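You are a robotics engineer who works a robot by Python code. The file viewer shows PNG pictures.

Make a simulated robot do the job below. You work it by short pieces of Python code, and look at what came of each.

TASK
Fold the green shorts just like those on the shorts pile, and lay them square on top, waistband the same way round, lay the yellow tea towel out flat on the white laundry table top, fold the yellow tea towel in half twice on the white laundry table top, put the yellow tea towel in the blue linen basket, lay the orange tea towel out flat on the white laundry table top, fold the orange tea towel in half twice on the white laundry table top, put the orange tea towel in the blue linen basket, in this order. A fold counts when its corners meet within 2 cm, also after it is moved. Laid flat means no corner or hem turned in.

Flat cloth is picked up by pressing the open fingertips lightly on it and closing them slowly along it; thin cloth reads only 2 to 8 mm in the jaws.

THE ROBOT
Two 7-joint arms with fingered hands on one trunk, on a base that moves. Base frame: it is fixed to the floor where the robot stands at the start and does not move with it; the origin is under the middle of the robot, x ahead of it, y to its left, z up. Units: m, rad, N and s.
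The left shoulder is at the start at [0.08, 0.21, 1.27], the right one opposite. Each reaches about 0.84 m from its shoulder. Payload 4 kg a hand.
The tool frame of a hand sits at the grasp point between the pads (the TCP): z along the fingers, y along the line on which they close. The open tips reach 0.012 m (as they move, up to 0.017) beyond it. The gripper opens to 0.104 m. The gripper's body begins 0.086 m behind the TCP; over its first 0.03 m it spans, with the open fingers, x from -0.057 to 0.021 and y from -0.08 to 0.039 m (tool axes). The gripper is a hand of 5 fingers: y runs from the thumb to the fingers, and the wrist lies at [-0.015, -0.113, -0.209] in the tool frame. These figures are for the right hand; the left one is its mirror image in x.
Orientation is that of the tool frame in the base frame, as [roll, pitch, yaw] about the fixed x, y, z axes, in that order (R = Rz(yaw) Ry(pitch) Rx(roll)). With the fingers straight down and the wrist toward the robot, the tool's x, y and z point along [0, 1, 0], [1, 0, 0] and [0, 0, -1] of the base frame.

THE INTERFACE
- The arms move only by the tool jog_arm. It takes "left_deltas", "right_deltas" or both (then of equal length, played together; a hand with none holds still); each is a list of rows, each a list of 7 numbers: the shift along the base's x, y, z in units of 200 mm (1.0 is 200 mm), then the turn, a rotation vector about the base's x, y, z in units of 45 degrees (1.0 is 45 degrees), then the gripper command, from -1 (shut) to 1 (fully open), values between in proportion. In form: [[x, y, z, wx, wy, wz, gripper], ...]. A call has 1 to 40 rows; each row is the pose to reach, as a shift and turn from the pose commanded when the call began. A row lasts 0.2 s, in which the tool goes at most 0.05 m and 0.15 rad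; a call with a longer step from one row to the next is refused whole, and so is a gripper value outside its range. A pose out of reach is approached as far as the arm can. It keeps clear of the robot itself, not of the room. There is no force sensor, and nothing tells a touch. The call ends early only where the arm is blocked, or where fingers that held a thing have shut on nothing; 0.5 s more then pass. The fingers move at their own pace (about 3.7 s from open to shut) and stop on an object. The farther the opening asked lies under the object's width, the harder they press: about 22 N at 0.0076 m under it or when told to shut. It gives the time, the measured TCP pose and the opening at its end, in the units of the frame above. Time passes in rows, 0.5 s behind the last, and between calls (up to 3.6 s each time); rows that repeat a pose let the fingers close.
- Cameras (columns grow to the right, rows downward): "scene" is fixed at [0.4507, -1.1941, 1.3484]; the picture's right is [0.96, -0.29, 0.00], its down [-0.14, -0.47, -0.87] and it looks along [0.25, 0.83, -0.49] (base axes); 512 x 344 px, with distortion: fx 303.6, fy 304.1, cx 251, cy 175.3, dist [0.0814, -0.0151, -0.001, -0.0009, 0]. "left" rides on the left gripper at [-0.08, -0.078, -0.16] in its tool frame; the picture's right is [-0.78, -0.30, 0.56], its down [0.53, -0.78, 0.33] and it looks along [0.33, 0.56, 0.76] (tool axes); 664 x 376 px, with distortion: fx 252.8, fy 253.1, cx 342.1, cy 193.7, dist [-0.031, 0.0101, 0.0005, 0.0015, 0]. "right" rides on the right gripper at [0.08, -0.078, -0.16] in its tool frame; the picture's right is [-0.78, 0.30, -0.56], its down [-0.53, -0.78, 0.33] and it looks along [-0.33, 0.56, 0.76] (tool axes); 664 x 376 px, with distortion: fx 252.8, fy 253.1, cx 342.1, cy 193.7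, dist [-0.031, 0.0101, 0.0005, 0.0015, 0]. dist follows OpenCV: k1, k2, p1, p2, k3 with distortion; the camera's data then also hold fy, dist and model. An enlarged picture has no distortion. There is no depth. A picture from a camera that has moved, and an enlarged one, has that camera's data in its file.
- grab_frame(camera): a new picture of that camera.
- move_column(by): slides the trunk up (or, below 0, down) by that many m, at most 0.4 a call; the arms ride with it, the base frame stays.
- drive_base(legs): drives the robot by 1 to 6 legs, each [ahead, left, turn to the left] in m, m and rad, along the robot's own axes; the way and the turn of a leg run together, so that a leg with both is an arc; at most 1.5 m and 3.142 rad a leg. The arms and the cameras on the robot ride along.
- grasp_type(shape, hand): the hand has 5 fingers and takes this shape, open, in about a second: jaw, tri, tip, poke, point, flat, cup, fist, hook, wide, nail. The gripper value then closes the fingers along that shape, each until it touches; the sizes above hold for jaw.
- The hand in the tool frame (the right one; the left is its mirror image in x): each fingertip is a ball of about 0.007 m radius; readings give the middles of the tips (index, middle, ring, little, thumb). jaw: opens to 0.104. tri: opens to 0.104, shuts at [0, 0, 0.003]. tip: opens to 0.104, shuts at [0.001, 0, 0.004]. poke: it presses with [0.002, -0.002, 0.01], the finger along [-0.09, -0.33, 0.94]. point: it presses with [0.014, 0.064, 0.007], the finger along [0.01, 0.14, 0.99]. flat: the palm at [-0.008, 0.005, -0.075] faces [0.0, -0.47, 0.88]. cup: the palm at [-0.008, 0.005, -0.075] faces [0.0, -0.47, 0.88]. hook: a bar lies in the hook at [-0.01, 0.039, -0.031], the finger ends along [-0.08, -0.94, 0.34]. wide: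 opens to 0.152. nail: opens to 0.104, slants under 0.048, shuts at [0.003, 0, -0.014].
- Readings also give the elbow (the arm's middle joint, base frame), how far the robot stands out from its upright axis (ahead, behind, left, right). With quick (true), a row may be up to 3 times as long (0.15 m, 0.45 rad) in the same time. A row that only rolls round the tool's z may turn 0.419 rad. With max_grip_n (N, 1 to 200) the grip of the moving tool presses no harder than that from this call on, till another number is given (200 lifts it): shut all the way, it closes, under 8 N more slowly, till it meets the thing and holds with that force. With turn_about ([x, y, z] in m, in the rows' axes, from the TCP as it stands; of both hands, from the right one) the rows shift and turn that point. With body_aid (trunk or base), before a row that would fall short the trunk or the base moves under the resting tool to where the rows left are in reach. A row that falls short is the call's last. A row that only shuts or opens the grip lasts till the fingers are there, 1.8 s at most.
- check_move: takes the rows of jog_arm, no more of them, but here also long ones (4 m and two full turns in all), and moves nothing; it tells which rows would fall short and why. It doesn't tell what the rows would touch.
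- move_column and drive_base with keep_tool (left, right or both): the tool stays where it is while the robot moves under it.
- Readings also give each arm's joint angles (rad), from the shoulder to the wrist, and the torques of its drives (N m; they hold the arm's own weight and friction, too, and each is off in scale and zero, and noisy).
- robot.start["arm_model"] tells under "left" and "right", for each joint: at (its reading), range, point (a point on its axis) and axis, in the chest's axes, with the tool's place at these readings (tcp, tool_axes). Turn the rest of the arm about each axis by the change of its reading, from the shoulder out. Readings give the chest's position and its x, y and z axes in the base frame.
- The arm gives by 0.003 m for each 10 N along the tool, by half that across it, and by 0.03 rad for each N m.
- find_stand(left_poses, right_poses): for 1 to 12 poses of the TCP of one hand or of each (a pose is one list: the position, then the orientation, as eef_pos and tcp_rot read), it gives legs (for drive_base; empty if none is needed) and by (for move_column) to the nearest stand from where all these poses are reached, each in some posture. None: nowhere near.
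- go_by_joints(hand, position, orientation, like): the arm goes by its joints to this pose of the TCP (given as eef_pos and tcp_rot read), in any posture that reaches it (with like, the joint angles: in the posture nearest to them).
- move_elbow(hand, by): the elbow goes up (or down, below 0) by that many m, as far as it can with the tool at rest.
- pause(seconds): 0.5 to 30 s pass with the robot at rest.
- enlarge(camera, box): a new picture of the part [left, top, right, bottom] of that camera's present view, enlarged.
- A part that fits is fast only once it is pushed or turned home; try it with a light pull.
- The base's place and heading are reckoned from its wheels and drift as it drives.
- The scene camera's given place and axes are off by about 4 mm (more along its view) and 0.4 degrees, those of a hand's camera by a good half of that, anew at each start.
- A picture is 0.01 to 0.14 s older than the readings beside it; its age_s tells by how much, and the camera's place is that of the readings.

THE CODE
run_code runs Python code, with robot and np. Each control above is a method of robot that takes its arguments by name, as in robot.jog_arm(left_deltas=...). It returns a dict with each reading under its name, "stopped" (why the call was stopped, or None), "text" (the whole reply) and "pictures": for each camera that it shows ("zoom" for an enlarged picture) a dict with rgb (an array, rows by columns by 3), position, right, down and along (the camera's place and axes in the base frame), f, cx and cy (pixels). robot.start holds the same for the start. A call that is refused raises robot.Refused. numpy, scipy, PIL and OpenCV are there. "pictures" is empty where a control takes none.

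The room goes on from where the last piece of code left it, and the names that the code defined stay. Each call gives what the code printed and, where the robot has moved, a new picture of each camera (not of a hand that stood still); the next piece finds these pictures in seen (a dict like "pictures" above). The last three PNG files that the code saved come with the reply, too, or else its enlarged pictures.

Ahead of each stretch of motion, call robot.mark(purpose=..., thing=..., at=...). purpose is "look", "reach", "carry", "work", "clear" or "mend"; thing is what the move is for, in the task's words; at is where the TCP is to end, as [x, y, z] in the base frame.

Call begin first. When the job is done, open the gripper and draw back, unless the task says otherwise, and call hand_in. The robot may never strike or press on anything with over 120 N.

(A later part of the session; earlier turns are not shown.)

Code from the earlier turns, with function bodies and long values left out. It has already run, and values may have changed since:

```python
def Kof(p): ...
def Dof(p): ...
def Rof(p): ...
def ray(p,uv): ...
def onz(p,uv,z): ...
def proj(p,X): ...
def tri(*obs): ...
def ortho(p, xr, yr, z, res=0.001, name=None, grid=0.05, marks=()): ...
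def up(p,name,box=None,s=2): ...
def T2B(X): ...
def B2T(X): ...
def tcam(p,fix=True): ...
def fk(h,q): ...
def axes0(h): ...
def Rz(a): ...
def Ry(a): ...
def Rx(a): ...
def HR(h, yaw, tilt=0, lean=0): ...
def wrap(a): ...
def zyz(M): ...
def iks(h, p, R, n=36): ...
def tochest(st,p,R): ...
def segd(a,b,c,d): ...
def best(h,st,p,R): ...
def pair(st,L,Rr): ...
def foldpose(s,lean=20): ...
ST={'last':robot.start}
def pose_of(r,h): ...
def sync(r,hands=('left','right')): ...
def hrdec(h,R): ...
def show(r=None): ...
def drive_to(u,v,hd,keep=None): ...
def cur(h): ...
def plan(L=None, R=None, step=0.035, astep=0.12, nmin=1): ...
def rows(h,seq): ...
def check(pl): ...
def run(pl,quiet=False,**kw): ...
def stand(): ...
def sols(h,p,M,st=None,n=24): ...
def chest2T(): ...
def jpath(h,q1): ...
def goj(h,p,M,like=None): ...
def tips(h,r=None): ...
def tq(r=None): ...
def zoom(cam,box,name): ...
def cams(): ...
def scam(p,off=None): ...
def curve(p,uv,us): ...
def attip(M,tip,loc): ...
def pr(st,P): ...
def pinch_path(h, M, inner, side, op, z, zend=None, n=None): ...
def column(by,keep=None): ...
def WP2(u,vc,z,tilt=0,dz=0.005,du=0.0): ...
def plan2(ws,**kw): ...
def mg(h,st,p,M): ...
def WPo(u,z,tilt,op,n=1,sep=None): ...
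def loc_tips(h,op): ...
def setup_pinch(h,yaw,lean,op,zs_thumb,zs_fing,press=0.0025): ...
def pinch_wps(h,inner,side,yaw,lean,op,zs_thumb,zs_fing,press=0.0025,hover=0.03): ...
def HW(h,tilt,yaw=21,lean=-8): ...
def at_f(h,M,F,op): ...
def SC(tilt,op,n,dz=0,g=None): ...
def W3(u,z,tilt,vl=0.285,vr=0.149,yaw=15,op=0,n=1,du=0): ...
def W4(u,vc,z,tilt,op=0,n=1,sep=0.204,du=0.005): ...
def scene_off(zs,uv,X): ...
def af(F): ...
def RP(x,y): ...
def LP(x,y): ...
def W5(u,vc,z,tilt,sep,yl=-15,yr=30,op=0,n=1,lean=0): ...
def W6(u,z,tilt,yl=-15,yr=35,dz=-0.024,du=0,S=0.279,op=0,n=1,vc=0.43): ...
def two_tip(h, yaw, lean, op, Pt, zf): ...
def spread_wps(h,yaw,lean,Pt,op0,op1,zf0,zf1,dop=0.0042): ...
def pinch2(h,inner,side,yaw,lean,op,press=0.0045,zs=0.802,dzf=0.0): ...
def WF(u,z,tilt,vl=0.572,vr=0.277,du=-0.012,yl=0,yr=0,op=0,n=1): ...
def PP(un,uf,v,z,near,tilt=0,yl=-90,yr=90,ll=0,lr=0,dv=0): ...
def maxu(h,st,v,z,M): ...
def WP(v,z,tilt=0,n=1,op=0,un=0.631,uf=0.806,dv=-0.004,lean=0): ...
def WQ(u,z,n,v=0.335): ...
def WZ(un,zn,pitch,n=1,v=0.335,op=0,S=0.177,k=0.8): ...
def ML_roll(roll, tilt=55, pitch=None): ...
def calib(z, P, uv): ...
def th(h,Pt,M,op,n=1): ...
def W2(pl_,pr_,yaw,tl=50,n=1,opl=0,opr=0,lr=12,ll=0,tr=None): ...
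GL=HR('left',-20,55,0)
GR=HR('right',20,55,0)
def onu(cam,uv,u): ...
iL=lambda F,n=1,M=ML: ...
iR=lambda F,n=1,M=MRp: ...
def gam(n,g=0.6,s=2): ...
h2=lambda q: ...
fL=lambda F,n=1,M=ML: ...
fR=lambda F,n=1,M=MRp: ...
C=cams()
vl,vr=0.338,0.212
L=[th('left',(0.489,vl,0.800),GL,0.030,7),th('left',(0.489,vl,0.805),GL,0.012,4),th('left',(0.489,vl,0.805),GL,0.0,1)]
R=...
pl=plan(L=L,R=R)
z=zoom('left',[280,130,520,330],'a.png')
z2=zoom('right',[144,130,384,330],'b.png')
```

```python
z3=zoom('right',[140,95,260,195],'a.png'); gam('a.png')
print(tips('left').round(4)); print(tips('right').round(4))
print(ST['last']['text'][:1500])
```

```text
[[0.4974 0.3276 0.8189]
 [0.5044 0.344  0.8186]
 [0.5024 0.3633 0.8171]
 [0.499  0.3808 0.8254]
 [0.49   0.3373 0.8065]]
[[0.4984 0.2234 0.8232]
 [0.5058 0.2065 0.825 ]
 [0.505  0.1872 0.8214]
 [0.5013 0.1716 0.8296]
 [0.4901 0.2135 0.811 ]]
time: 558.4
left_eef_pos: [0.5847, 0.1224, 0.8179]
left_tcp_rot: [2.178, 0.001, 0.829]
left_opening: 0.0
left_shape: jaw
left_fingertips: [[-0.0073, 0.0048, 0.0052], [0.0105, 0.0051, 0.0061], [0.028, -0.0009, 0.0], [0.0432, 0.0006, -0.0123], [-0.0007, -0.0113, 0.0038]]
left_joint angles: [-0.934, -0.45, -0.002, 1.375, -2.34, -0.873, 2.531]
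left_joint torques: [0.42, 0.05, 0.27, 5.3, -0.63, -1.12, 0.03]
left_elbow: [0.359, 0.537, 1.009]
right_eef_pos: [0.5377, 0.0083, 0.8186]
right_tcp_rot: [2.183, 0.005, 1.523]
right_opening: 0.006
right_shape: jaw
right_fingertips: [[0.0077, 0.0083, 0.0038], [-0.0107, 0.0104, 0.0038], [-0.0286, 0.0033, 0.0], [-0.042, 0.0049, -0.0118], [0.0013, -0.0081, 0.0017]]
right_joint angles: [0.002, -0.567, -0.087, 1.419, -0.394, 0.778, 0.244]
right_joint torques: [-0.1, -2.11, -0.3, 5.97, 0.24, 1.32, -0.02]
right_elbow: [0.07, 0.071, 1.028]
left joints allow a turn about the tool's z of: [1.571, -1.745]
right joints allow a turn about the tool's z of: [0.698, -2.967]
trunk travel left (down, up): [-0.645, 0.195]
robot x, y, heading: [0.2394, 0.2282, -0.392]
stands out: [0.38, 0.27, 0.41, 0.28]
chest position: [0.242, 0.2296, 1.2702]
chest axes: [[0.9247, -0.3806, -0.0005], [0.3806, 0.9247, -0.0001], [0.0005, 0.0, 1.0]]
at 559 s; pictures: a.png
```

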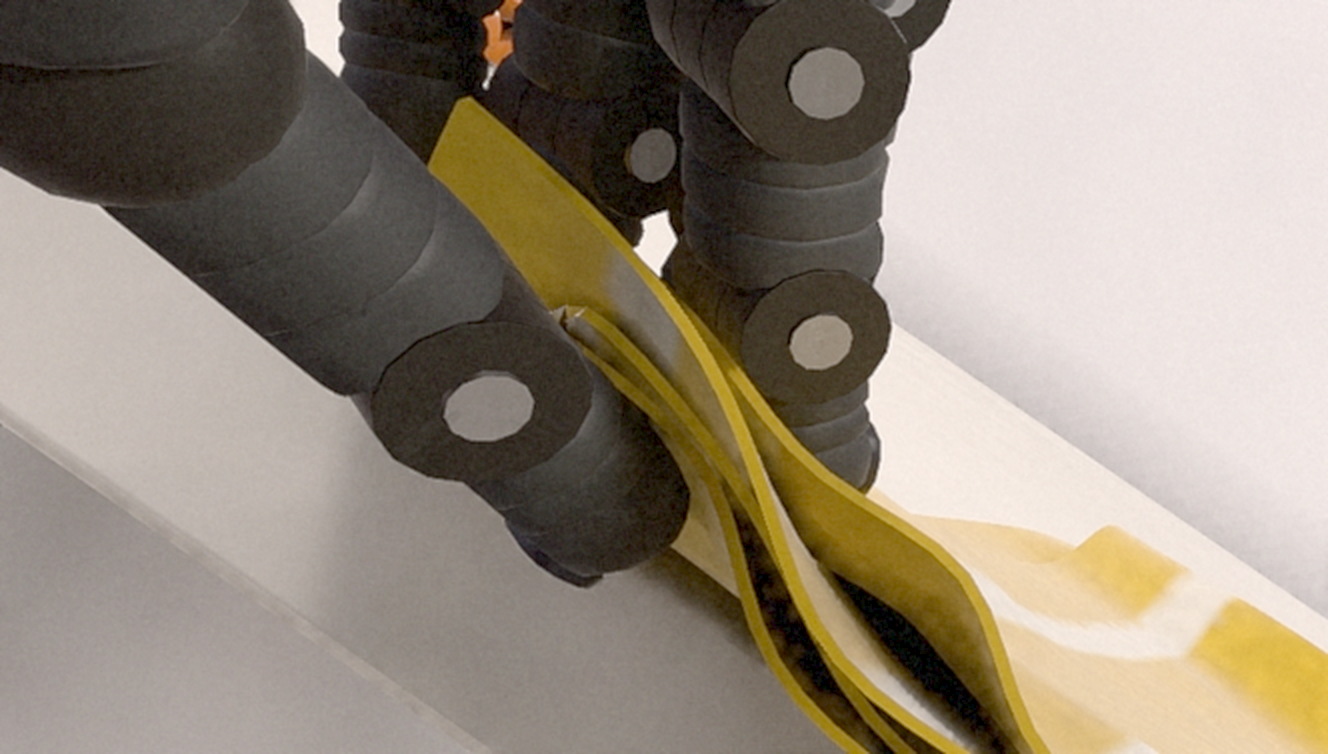

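```python
yl,yr=0.3368,0.2134
def W2(u,z,tilt,yl,yr,yaw=21,lean=-8,op=0,n=1): return (([u,yl,z],HW('left',tilt,yaw,lean),op,n),([u,yr,z],HW('right',tilt,yaw,lean),op,n))
def W3(u,z,tilt,yl,yr,yaw=20,lean=0,op=0,n=1): return (([u,yl,z],HR('left',-yaw,tilt,lean),op,n),([u,yr,z],HR('right',yaw,tilt,lean),op,n))
ws=[W3(0.50,0.85,55,yl,yr,n=2),W3(0.52,0.91,50,yl,yr),W2(0.565,0.98,35,yl,yr,18,-8),W2(0.60,1.04,20,yl,yr),W2(0.60,1.12,15,yl,yr)]
r=check(plan2(ws))
ws=[W3(0.50,0.85,55,yl,yr,n=2),W3(0.52,0.91,50,yl,yr),W3(0.565,0.98,45,yl,yr),W3(0.60,1.04,40,yl,yr),W3(0.60,1.12,40,yl,yr)]
r=check(plan2(ws))
print(robot.start['arm_model']['left'].keys() if isinstance(robot.start['arm_model']['left'],dict) else type(robot.start['arm_model']['left']))
for h in('left','right'):
    m=robot.start['arm_model'][h]; print(h,[j['range'] for j in m['joints']] if 'joints' in m else m)
```

```text
13 rows: every row is in reach
left fingertips at the last pose, as now bent (base frame): [[0.682, 0.072, 1.117], [0.695, 0.085, 1.115], [0.703, 0.101, 1.118], [0.712, 0.114, 1.131], [0.676, 0.088, 1.113]]
right fingertips at the last pose, as now bent (base frame): [[0.645, -0.025, 1.119], [0.647, -0.043, 1.119], [0.639, -0.06, 1.12], [0.638, -0.075, 1.132], [0.629, -0.031, 1.117]]
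12 rows: every row is in reach
left fingertips at the last pose, as now bent (base frame): [[0.683, 0.072, 1.119], [0.696, 0.085, 1.119], [0.702, 0.102, 1.119], [0.706, 0.119, 1.131], [0.679, 0.086, 1.11]]
right fingertips at the last pose, as now bent (base frame): [[0.645, -0.026, 1.123], [0.646, -0.044, 1.124], [0.637, -0.06, 1.123], [0.63, -0.074, 1.133], [0.631, -0.031, 1.114]]
dict_keys(['at', 'range', 'point', 'axis', 'slides', 'tcp', 'tool_axes'])
left {'at': [-1.02625, 1.1212, 1.09485, 2.08951, -0.86813, -1.71723, -0.69516], 'range': [[-1.8675, 1.8675], [-1.15192, 2.16421], [-2.56563, 2.56563], [0.03491, 2.56563], [-2.86234, 2.86234], [-2.00713, 2.00713], [-3.00197, 3.00197]], 'point': [[0.0775, 0.2114, 0.07], [0.0776, 0.2113, 0.0], [0.1197, 0.1419, -0.0389], [0.2006, -0.0257, -0.1381], [0.2336, 0.0457, -0.0796], [0.3392, 0.1751, 0.0375], [0.3814, 0.1751, -0.0183]], 'axis': [[-0.0019, 0.001, 1.0], [-0.8554, -0.518, -0.0011], [-0.4673, 0.7708, 0.433], [-0.1932, -0.567, 0.8008], [-0.5176, -0.6344, -0.5741], [0.5112, -0.7673, 0.3871], [-0.6033, 0.0004, 0.7975]], 'slides': [False, False, False, False, False, False, False], 'tcp': [0.453, 0.16, -0.1715], 'tool_axes': [[-0.0005, 1.0, -0.0009], [1.0, 0.0005, 0.0018], [0.0018, -0.0009, -1.0]]}
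right {'at': [1.35996, 0.67649, -1.35664, 2.42548, 0.55624, -1.78128, 0.52569], 'range': [[-1.8675, 1.8675], [-1.15192, 2.16421], [-2.56563, 2.56563], [0.03491, 2.56563], [-2.86234, 2.86234], [-2.00713, 2.00713], [-3.00197, 3.00197]], 'point': [[0.0775, -0.2086, 0.0705], [0.0776, -0.2087, 0.0005], [0.0895, -0.2639, -0.0696], [0.0976, -0.3935, -0.2359], [0.1337, -0.339, -0.1628], [0.2459, -0.2389, -0.0249], [0.2881, -0.2391, -0.0807]], 'axis': [[0.0019, -0.001, -1.0], [-0.9779, -0.2092, -0.0016], [0.1325, -0.6131, -0.7788], [-0.0496, -0.7889, 0.6125], [0.55, 0.4904, 0.6761], [0.3981, -0.8655, 0.3039], [0.603, -0.0027, -0.7977]], 'slides': [False, False, False, False, False, False, False], 'tcp': [0.3597, -0.2245, -0.234], 'tool_axes': [[0.0025, 1.0, -0.0015], [1.0, -0.0025, 0.0015], [0.0015, -0.0015, -1.0]]}
at 559 s; pictures: scene
```

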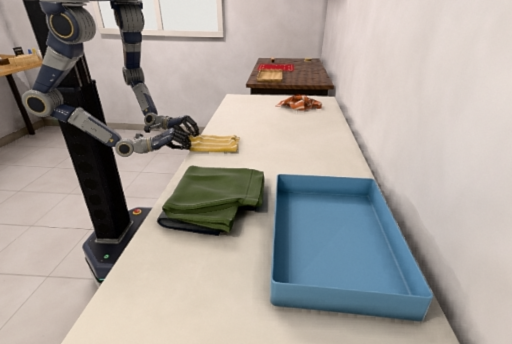

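```python
ws=[W3(0.50,0.85,55,yl,yr,n=2),W3(0.52,0.91,50,yl,yr),W2(0.565,0.98,35,yl,yr,18,-8),W2(0.58,1.04,20,yl,yr),W2(0.56,1.13,10,yl,yr)]
ws2=ws+[W2(0.56,1.17,5,yl,yr),W2(0.68,1.05,0,yl,yr),W2(0.835,0.92,0,yl,yr)]
r=check(plan2(ws2))
robot.mark(purpose='carry',thing='yellow tea towel',at=T2B([1.105,-0.41,0.82]).tolist())
run(plan2(ws[:2]))
z=zoom('left',[280,100,560,330],'a.png'); gam('a.png')
z2=zoom('right',[104,80,384,330],'b.png'); gam('b.png')
```

```text
26 rows: every row is in reach
left fingertips at the last pose, as now bent (base frame): [[0.898, -0.017, 0.916], [0.911, -0.004, 0.913], [0.919, 0.012, 0.915], [0.931, 0.023, 0.927], [0.892, -0.001, 0.916]]
right fingertips at the last pose, as now bent (base frame): [[0.861, -0.115, 0.918], [0.863, -0.133, 0.915], [0.855, -0.15, 0.917], [0.857, -0.166, 0.927], [0.845, -0.121, 0.919]]
t 560.3 stopped None base [0.1338 0.3024] 0.04 chest z 1.2702
left T [0.5194 0.3372 0.9103] err mm [-0.6  0.4  0.3] rot err 0.2 open 0.0 q [-0.707, -0.538, -0.019, 1.822, -2.108, -0.436, 2.159] elbow [0.0848 0.6261 1.023 ]
right T [0.5197 0.2132 0.9107] err mm [-0.3 -0.2  0.7] rot err 0.3 open 0.0057 q [-0.168, -0.644, -0.037, 1.862, -0.461, 0.332, 0.412] elbow [0.0223 0.0612 1.042 ]
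at 560 s; pictures: scene, right, left, a.png, b.png
```

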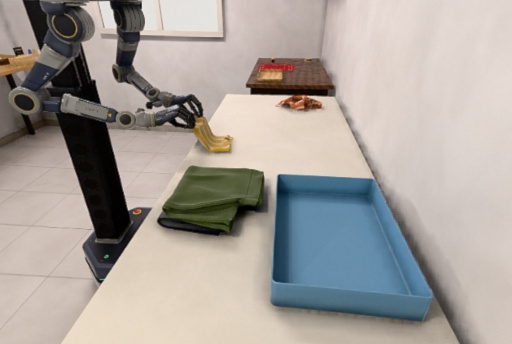

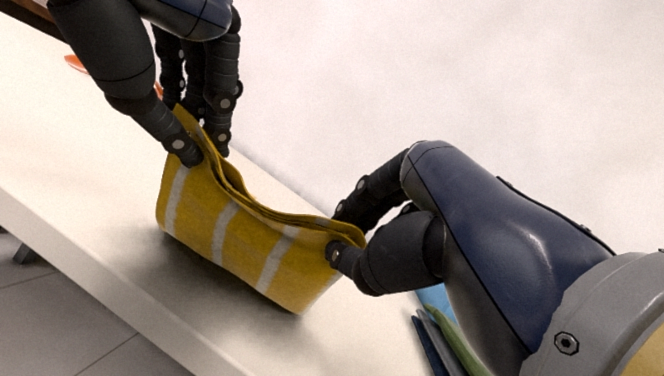

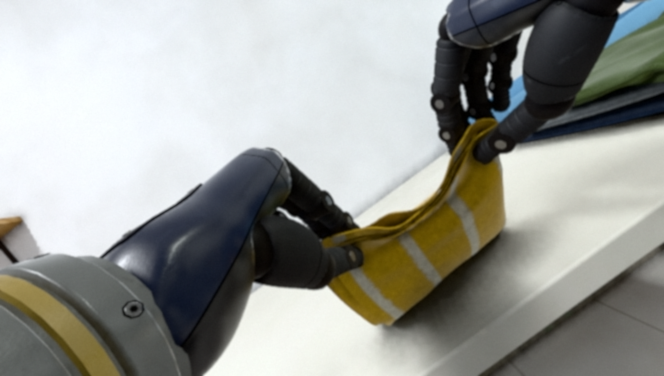

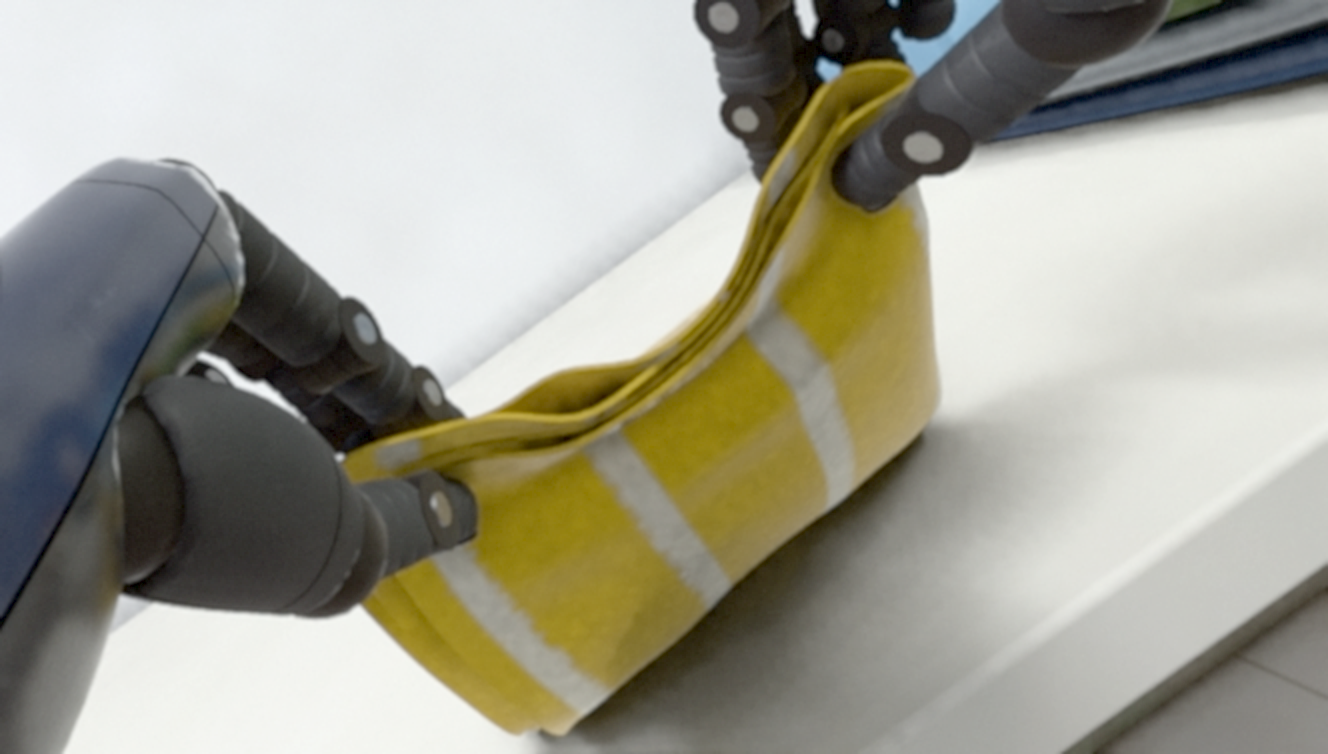

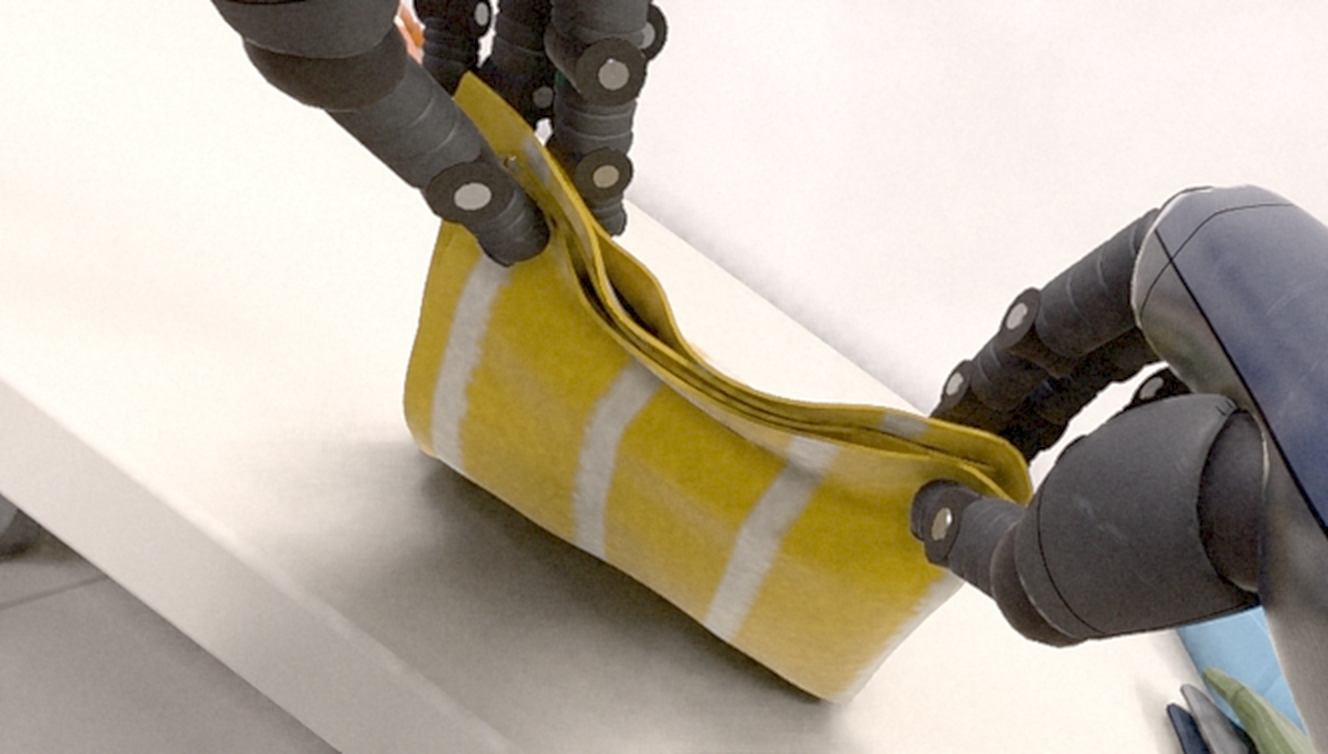

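```python
print(onu(C['left'],(590,115),0.53),onu(C['left'],(660,210),0.53))
run(plan2(ws[2:]))
z=zoom('scene',[130,20,290,170],'a.png')
```

```text
[0.53   0.055  0.7584] [0.53   0.0522 0.6276]
t 564.6 stopped None base [0.1338 0.3024] 0.04 chest z 1.2697
left T [0.5598 0.3362 1.1293] err mm [-0.2 -0.6 -0.7] rot err 0.2 open 0.0 q [-0.784, 0.721, 0.405, 2.18, -0.213, -2.014, -0.173] elbow [0.3399 0.3789 1.032 ]
right T [0.5606 0.2126 1.1304] err mm [ 0.6 -0.8  0.4] rot err 0.4 open 0.0048 q [0.239, 0.719, -0.438, 2.238, 0.501, -1.997, 0.3] elbow [0.3922 0.0434 1.032 ]
at 565 s; pictures: scene, right, left, a.png
```

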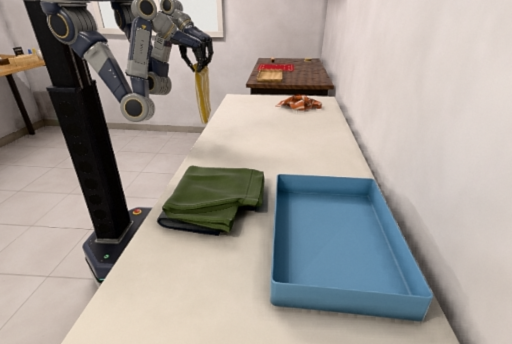

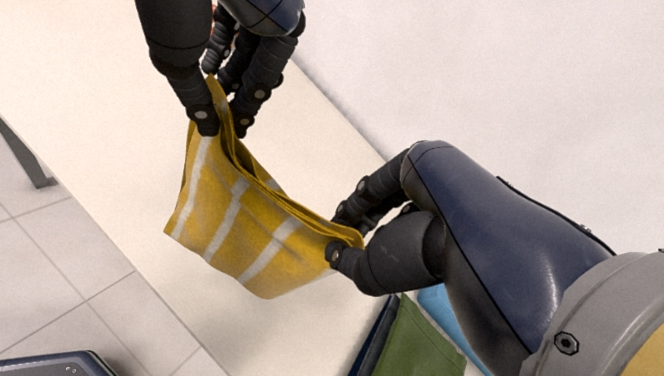

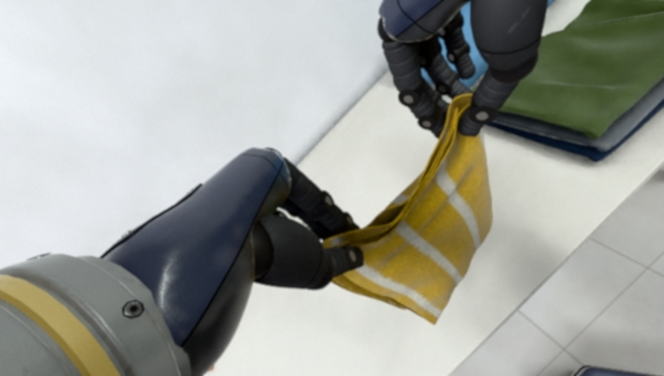

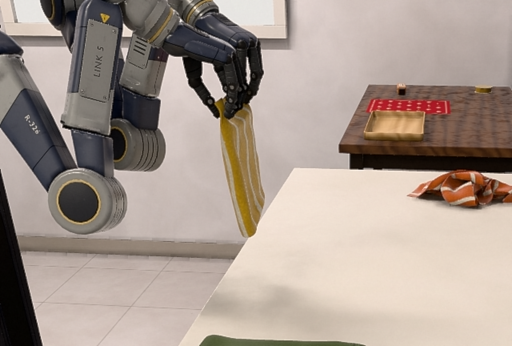

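```python
C2=cams()
print(C2['left']['position'])
print(proj(C2['left'],[[0.56,-0.57,0],[0.56,-0.57,0.4]]), proj(C2['scene'],[[0.56,-0.57,0],[0.56,-0.57,0.7]]))
def mkcam(h,p,M,ref):
    q=dict(ref); s=1 if h=='right' else -1
    q['position']=np.array(p)+M@np.array([0.08*s,-0.078,-0.16])
    ax={'right':([-0.78,0.30,-0.56],[-0.53,-0.78,0.33],[-0.33,0.56,0.76]),'left':([-0.78,-0.30,0.56],[0.53,-0.78,0.33],[0.33,0.56,0.76])}[h]
    pc,Mc,_=cur(h)
    for k in('right','down','along'): q[k]=M@(Mc.T@np.array(ref[k]))
    q['position']=np.array(p)+M@(Mc.T@(ref['position']-pc))
    return q
q=mkcam('right',(0.5017,0.2829,0.8202),HR('right',6,-16,0),C2['right'])
print('front right foot',onz(q,(402,328),0))
print('front left foot',onz(C2['right'],(45,183),0))
print('back right',onu(C['left'],(625,165),1.16), onu(C['left'],(660,212),1.16))
print('scene bottom',onz(scam(C2['scene']),(250,343),0.802))
for uv in [(277,177),(373,179),(432,296),(271,283)]: print(onz(scam(C2['scene']),uv,0.88).round(3))
```

```text
[0.4386 0.3106 1.2786]
[[665.0299 176.5833]
 [719.1413  96.2335]] [[161.7068 493.652 ]
 [119.3297 354.0116]]
front right foot [ 0.5423 -0.6017  0.    ]
front left foot [0.5866 1.0641 0.    ]
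back right [ 1.16   -0.585   0.3636] [ 1.16   -0.59    0.1534]
scene bottom [ 0.8467 -0.6047  0.802 ]
[ 0.881 -0.122  0.88 ]
[ 1.171 -0.105  0.88 ]
[ 1.17  -0.529  0.88 ]
[ 0.88  -0.534  0.88 ]
at 567 s; pictures: none, as the robot has not moved
```

```python
vc=-0.405
for hd in (0,-10,-18):
  for cz in (1.12,1.17,1.2):
    st=(0.40,-0.235,hd,cz)
    print(hd,cz,[ (mg('left',st,np.array([u,vc+0.062,z]),HW('left',tl)),mg('right',st,np.array([u,vc-0.062,z]),HW('right',tl))) for u,z,tl in((0.83,1.09,10),(0.95,0.95,5),(1.055,0.86,0),(1.105,0.82,0),(1.105,0.82,10))])
```

```text
0 1.12 [(0.34, 0.53), (0.55, 0.55), (0.69, 0.69), (0.13, 0.62), (0.51, 0.79)]
0 1.17 [(0.4, 0.5), (0.63, 0.64), (0.65, 0.78), (None, 0.52), (0.37, 0.75)]
0 1.2 [(0.45, 0.46), (0.69, 0.69), (0.59, 0.83), (None, 0.43), (0.24, 0.67)]
-10 1.12 [(0.3, 0.55), (0.55, 0.55), (0.69, 0.69), (0.61, 0.22), (0.79, 0.57)]
-10 1.17 [(0.4, 0.53), (0.64, 0.64), (0.78, 0.72), (0.51, None), (0.73, 0.45)]
-10 1.2 [(0.45, 0.57), (0.69, 0.69), (0.83, 0.66), (0.42, None), (0.65, 0.34)]
-18 1.12 [(0.3, 0.55), (0.55, 0.55), (0.69, 0.52), (0.76, None), (0.79, 0.22)]
-18 1.17 [(0.37, 0.53), (0.64, 0.63), (0.78, 0.45), (0.76, None), (0.84, None)]
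-18 1.2 [(0.41, 0.59), (0.69, 0.69), (0.83, 0.38), (0.7, None), (0.82, None)]
at 567 s; pictures: none, as the robot has not moved
```

```python
robot.mark(purpose='carry',thing='yellow tea towel',at=T2B([1.105,-0.405,0.82]).tolist())
drive_to(0.40,-0.235,-5)
C=cams()
ortho(C['left'],(0.75,1.25),(-0.62,0.0),0.88,res=0.0008,name='a.png')
ortho(C['right'],(0.75,1.25),(-0.62,0.0),0.88,res=0.0008,name='b.png')
```

```text
t 570.2 stopped None base [ 0.4071 -0.2308] -5.23 chest z 1.2697
left T [ 0.8328 -0.2396  1.129 ] err mm [0. 0. 0.] rot err 0.0 open 0.0 q [-0.782, 0.719, 0.405, 2.18, -0.211, -2.012, -0.173] elbow [ 0.6178 -0.1771  1.0321]
right T [ 0.8213 -0.3622  1.1309] err mm [0. 0. 0.] rot err 0.0 open 0.0048 q [0.236, 0.724, -0.443, 2.239, 0.494, -2.004, 0.304] elbow [ 0.6407 -0.5172  1.033 ]
at 571 s; pictures: scene, right, left, a.png, b.png
```

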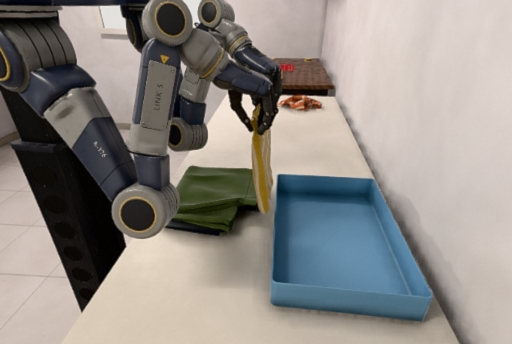

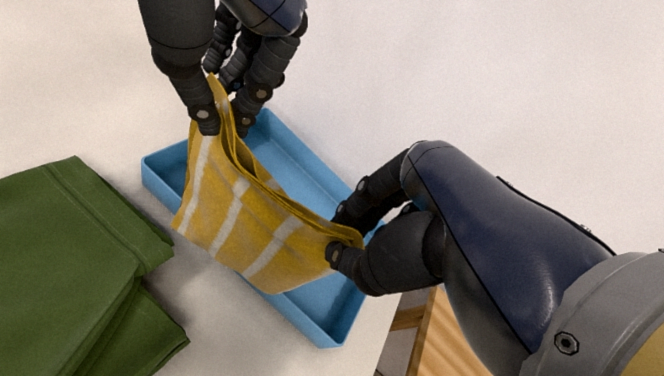

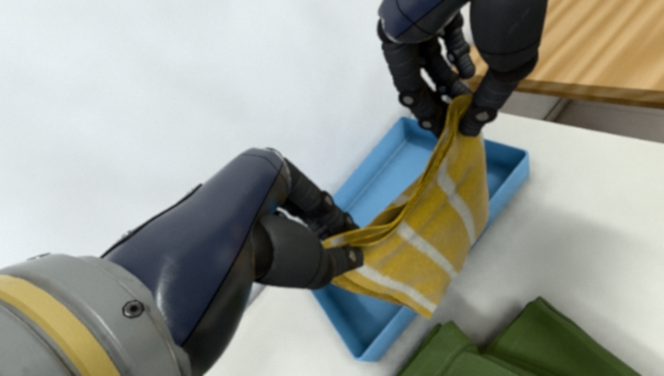

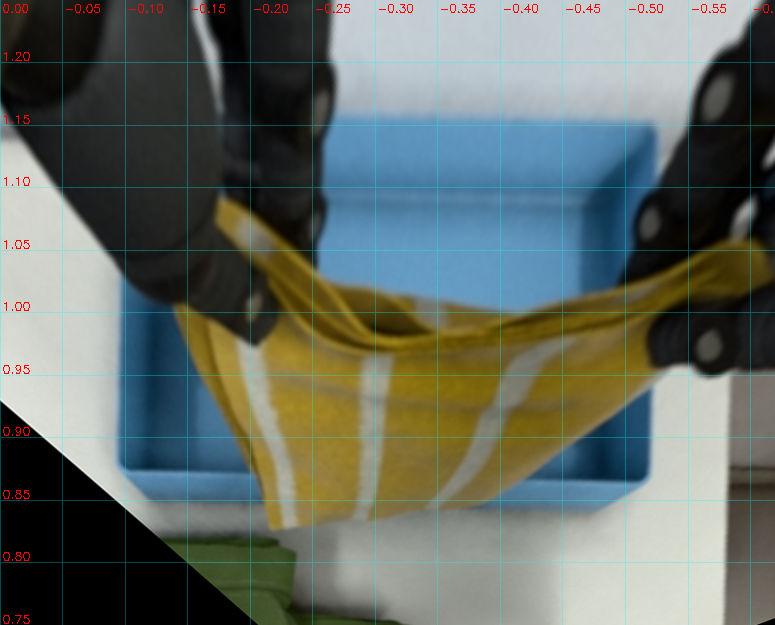

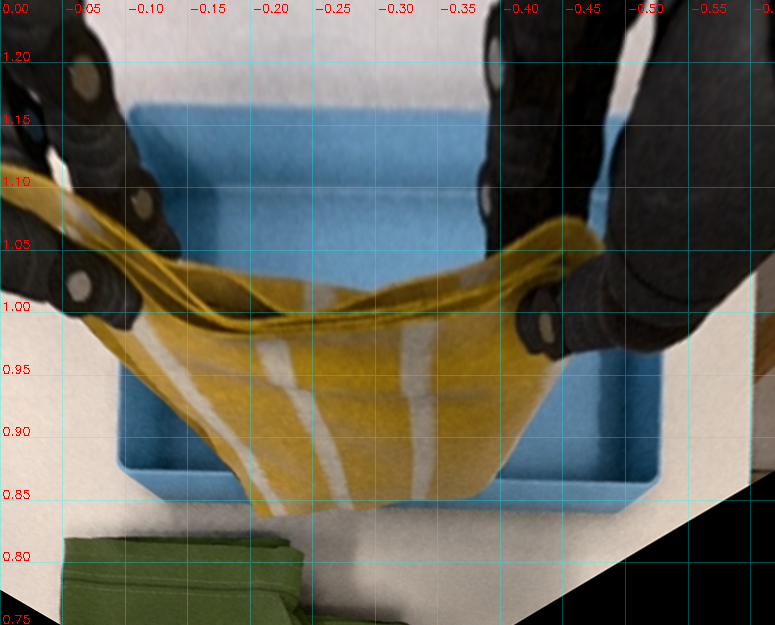

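```python
yl,yr=-0.339,-0.4625
def W4(u,z,tilt,dz=0,op=0,n=1):
    a,b=W2(u,z+dz,tilt,yl,yr,op=op,n=n); a[0][0]+=0.0015; b[0][0]-=0.0015; return a,b
path=[(0.87,1.035,10),(0.936,1.005,6),(0.98,0.96,2),(1.005,0.91,0),(1.04,0.868,0),(1.075,0.842,2),(1.10,0.826,4)]
r=check(plan2([W4(0.835,1.13,10)]+[W4(*p,dz=0.09) for p in path]))
```

```text
17 rows: every row is in reach
left fingertips at the last pose, as now bent (base frame): [[0.887, -0.745, 0.912], [0.899, -0.732, 0.909], [0.907, -0.716, 0.912], [0.919, -0.704, 0.924], [0.88, -0.729, 0.911]]
right fingertips at the last pose, as now bent (base frame): [[0.846, -0.842, 0.913], [0.847, -0.859, 0.912], [0.84, -0.876, 0.913], [0.841, -0.891, 0.924], [0.829, -0.847, 0.914]]
at 571 s; pictures: scene
```

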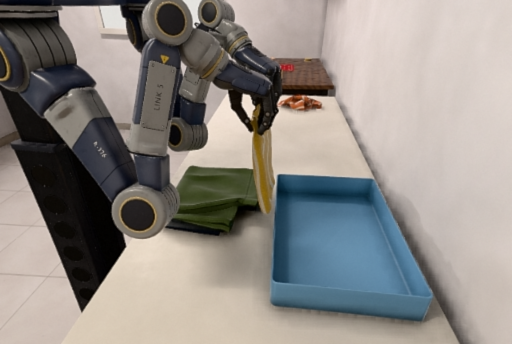

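```python
run(plan2([W4(0.82,1.13,8)]),quiet=True)
column(-0.09)
pl=plan2([W4(*p) for p in path[:4]],step=0.025)
r=check(plan2([W4(*p) for p in path]))
if 'every row' in r['text']:
    run(pl)
    z=zoom('scene',[220,120,440,300],'a.png')
```

```text
t 574.9 stopped None base [ 0.4073 -0.231 ] -5.35 chest z 1.1798
left T [ 0.8214 -0.3406  1.04  ] err mm [0. 0. 0.] rot err 0.0 open 0.0 q [-0.981, 0.785, 0.257, 1.953, -0.447, -1.904, 0.141] elbow [ 0.5968 -0.2074  0.954 ]
right T [ 0.8184 -0.4643  1.0408] err mm [0. 0. 0.] rot err 0.0 open 0.0048 q [0.726, 0.782, -0.48, 2.135, 0.958, -1.927, 0.084] elbow [ 0.5975 -0.6011  0.955 ]
14 rows: every row is in reach
left fingertips at the last pose, as now bent (base frame): [[0.887, -0.743, 0.822], [0.9, -0.73, 0.819], [0.908, -0.714, 0.822], [0.919, -0.702, 0.834], [0.881, -0.727, 0.821]]
right fingertips at the last pose, as now bent (base frame): [[0.847, -0.84, 0.823], [0.848, -0.857, 0.821], [0.841, -0.874, 0.822], [0.842, -0.89, 0.833], [0.83, -0.845, 0.823]]
t 578.6 stopped None base [ 0.4073 -0.231 ] -5.35 chest z 1.1797
left T [ 1.0068 -0.3385  0.9095] err mm [ 0.3  0.5 -0.5] rot err 0.3 open 0.0 q [-0.648, 0.859, 0.412, 1.223, -0.194, -1.367, 0.005] elbow [ 0.66   -0.1823  0.97  ]
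right T [ 1.0044 -0.4611  0.9094] err mm [ 0.9  1.4 -0.6] rot err 0.1 open 0.0048 q [0.478, 0.881, -0.634, 1.281, 0.799, -1.393, -0.185] elbow [ 0.6479 -0.5791  0.977 ]
at 579 s; pictures: scene, right, left, a.png
```

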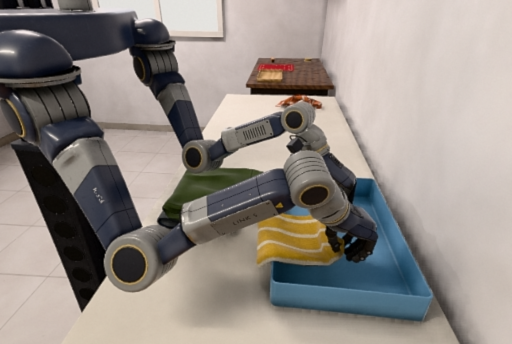

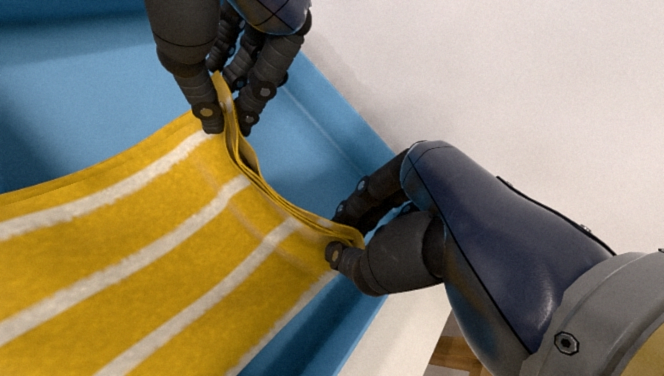

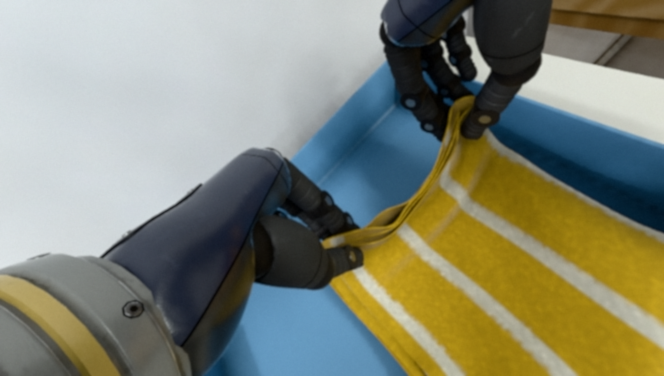

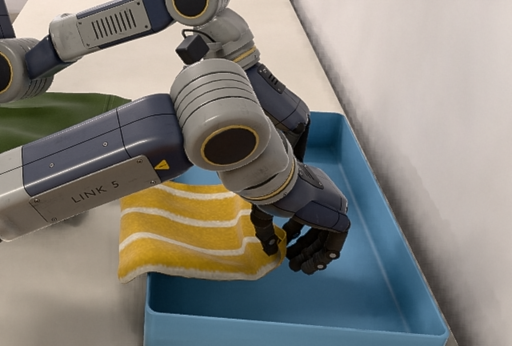

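```python
C=cams()
ortho(C['left'],(0.85,1.2),(-0.58,-0.25),0.88,res=0.0005,name='a.png',grid=0.02)
print(tips('right').round(3))
```

```text
[[ 1.009 -0.451  0.906]
 [ 1.017 -0.468  0.904]
 [ 1.018 -0.486  0.905]
 [ 1.025 -0.5    0.915]
 [ 0.995 -0.462  0.908]]
at 579 s; pictures: a.png
```

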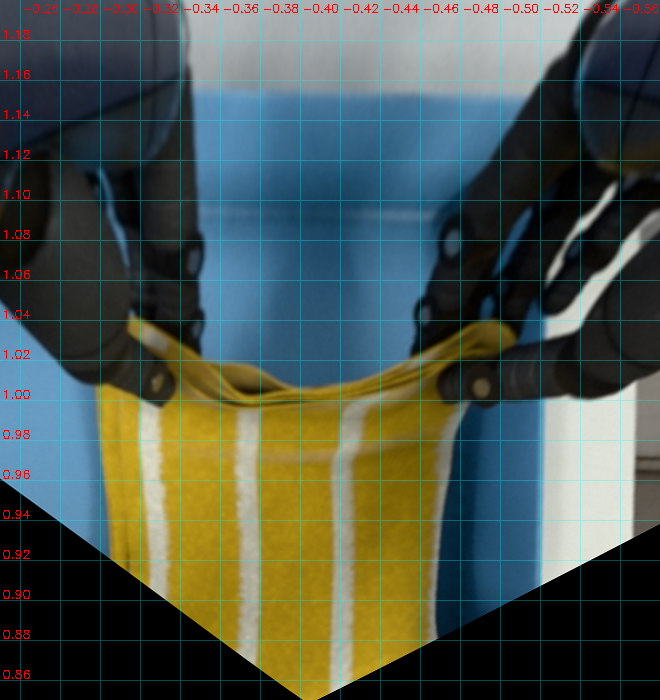

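```python
zs=zoom('scene',[315,205,395,275],'a.png'); gam('a.png')
t=tips('right'); print((proj(scam(zs),t)*2).round())
def onv(cam,uv,v):
    p=onz(cam,uv,0.0); o=cam['position']; d=p-o
    return o+d*(v-o[1])/d[1]
```

```text
[[325. 422.]
 [371. 485.]
 [391. 548.]
 [445. 563.]
 [264. 447.]]
at 579 s; pictures: a.png
```

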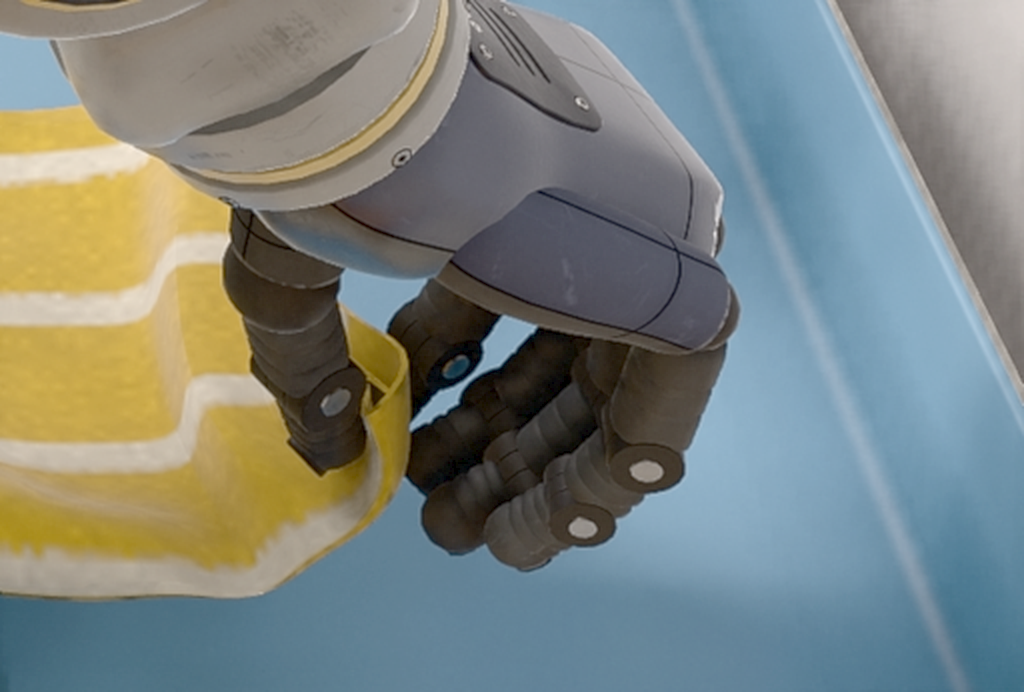

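```python
off=calib(zs,t[3],h2((518,535)))
q=scam(zs,off); print(off)
for uv,v in (((685,465),-0.502),((738,310),-0.495),((724,215),-0.45)): print(onv(q,h2(uv),v).round(3)-cur('right')[0])
```

```text
[-0.0054 -0.0261  0.    ]
[ 0.0485 -0.0395  0.028 ]
[ 0.0535 -0.0325  0.061 ]
[0.0645 0.0125 0.049 ]
at 579 s; pictures: none, as the robot has not moved
```

```python
pl=plan2([W4(1.035,0.865,2),W4(1.066,0.838,6),W4(1.092,0.828,10,n=2)],step=0.018)
r=check(pl)
if 'every row' in r['text']:
    run(pl)
    z=zoom('scene',[250,170,440,320],'a.png')
```

```text
9 rows: every row is in reach
left fingertips at the last pose, as now bent (base frame): [[0.88, -0.74, 0.824], [0.893, -0.728, 0.822], [0.901, -0.711, 0.825], [0.911, -0.699, 0.838], [0.874, -0.724, 0.822]]
right fingertips at the last pose, as now bent (base frame): [[0.84, -0.837, 0.825], [0.841, -0.854, 0.824], [0.834, -0.871, 0.826], [0.834, -0.886, 0.837], [0.823, -0.842, 0.824]]
t 580.9 stopped None base [ 0.4072 -0.2311] -5.35 chest z 1.1791
left T [ 1.0948 -0.3384  0.8302] err mm [1.3 0.6 2.2] rot err 0.4 open 0.0 q [-0.527, 0.888, 0.412, 0.805, -0.192, -0.833, -0.068] elbow [ 0.6817 -0.1668  0.976 ]
right T [ 1.0912 -0.461   0.8269] err mm [ 0.7  1.5 -1.1] rot err 0.4 open 0.0046 q [0.333, 0.888, -0.583, 0.846, 0.862, -0.92, -0.489] elbow [ 0.6656 -0.5512  0.977 ]
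at 581 s; pictures: scene, right, left, a.png
```

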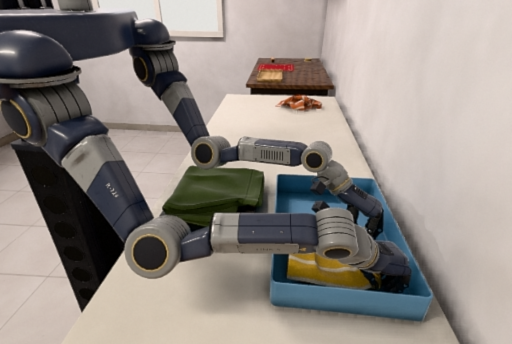

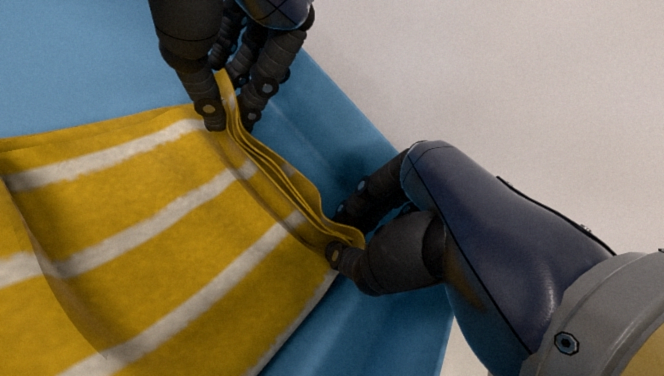

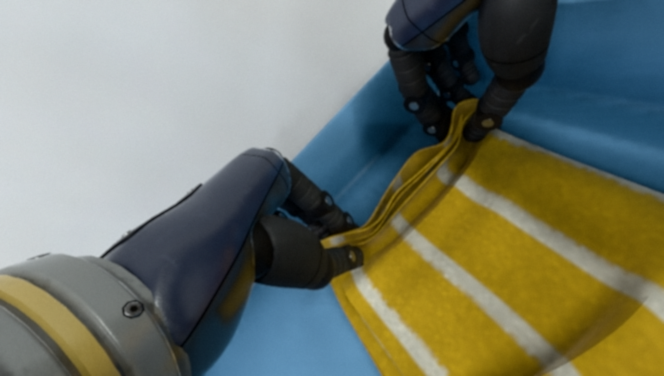

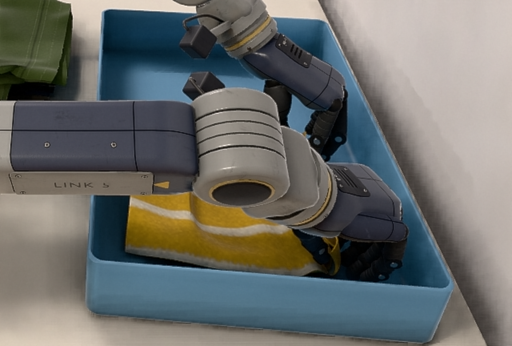

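```python
C=cams()
ortho(C['right'],(0.86,1.2),(-0.56,-0.24),0.814,res=0.0005,name='a.png',grid=0.02); gam('a.png',s=1)
zs=zoom('scene',[275,245,425,310],'b.png'); gam('b.png')
```

```text
at 581 s; pictures: a.png, b.png
```

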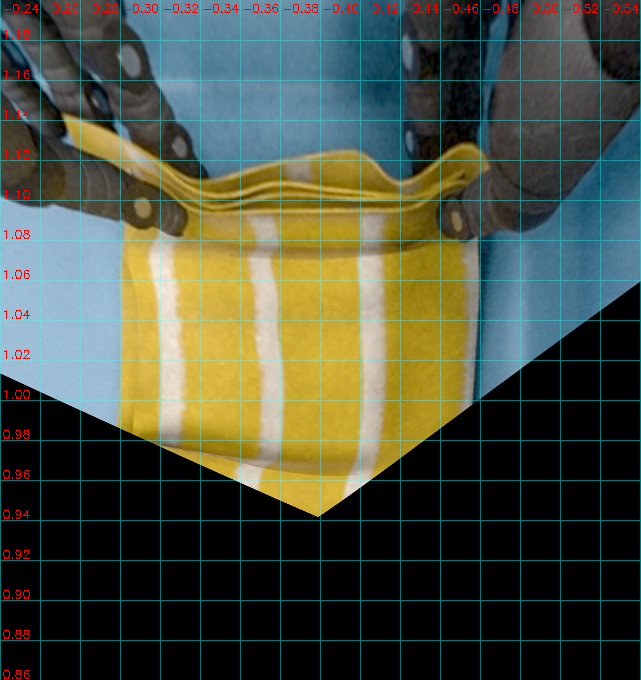

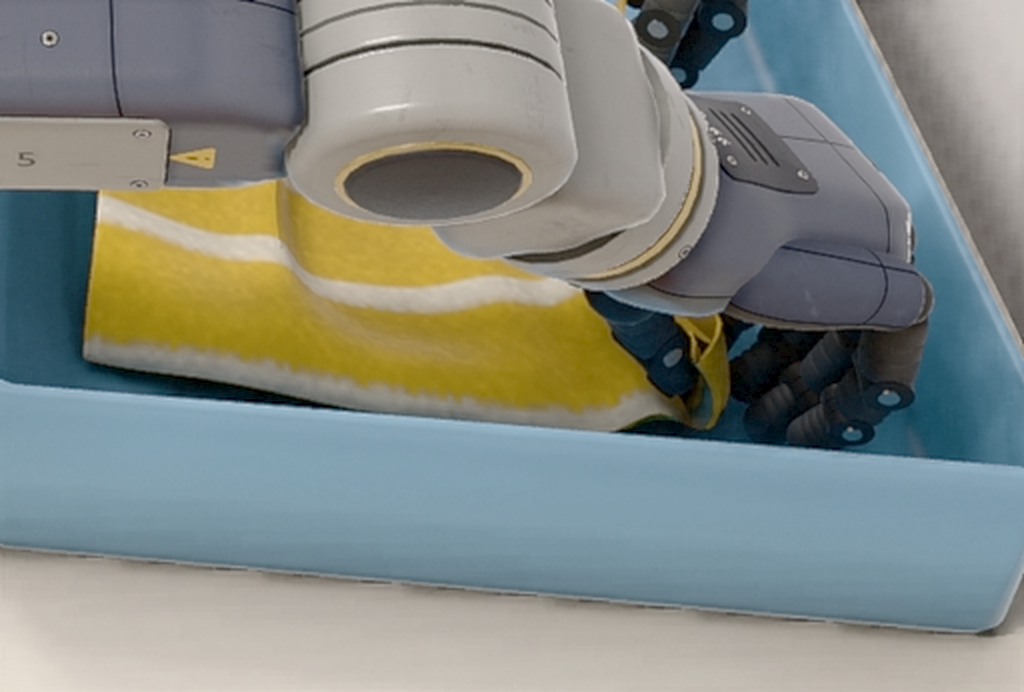

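```python
robot.mark(purpose='clear',thing='yellow tea towel',at=T2B([1.07,-0.40,0.90]).tolist())
pl=plan2([W4(1.091,0.829,10,op=0.03,n=5),W4(1.093,0.852,12,op=0.032,n=3),W4(1.085,0.895,12,op=0.032,n=2)])
run(pl)
C=cams()
z2=zoom('right',[120,120,420,370],'a.png'); gam('a.png')
z=zoom('left',[280,120,580,370],'b.png'); gam('b.png')
```

```text
t 585.0 stopped None base [ 0.4072 -0.2311] -5.35 chest z 1.1791
left T [ 1.0864 -0.3391  0.8942] err mm [-0.1 -0.1 -0.8] rot err 0.2 open 0.0299 q [-0.562, 0.902, 0.391, 0.991, -0.204, -0.998, -0.058] elbow [ 0.679  -0.1733  0.979 ]
right T [ 1.0844 -0.462   0.8941] err mm [ 0.9  0.5 -0.9] rot err 0.3 open 0.0311 q [0.375, 0.916, -0.576, 1.035, 0.805, -1.059, -0.372] elbow [ 0.6667 -0.5616  0.983 ]
at 585 s; pictures: scene, right, left, a.png, b.png
```

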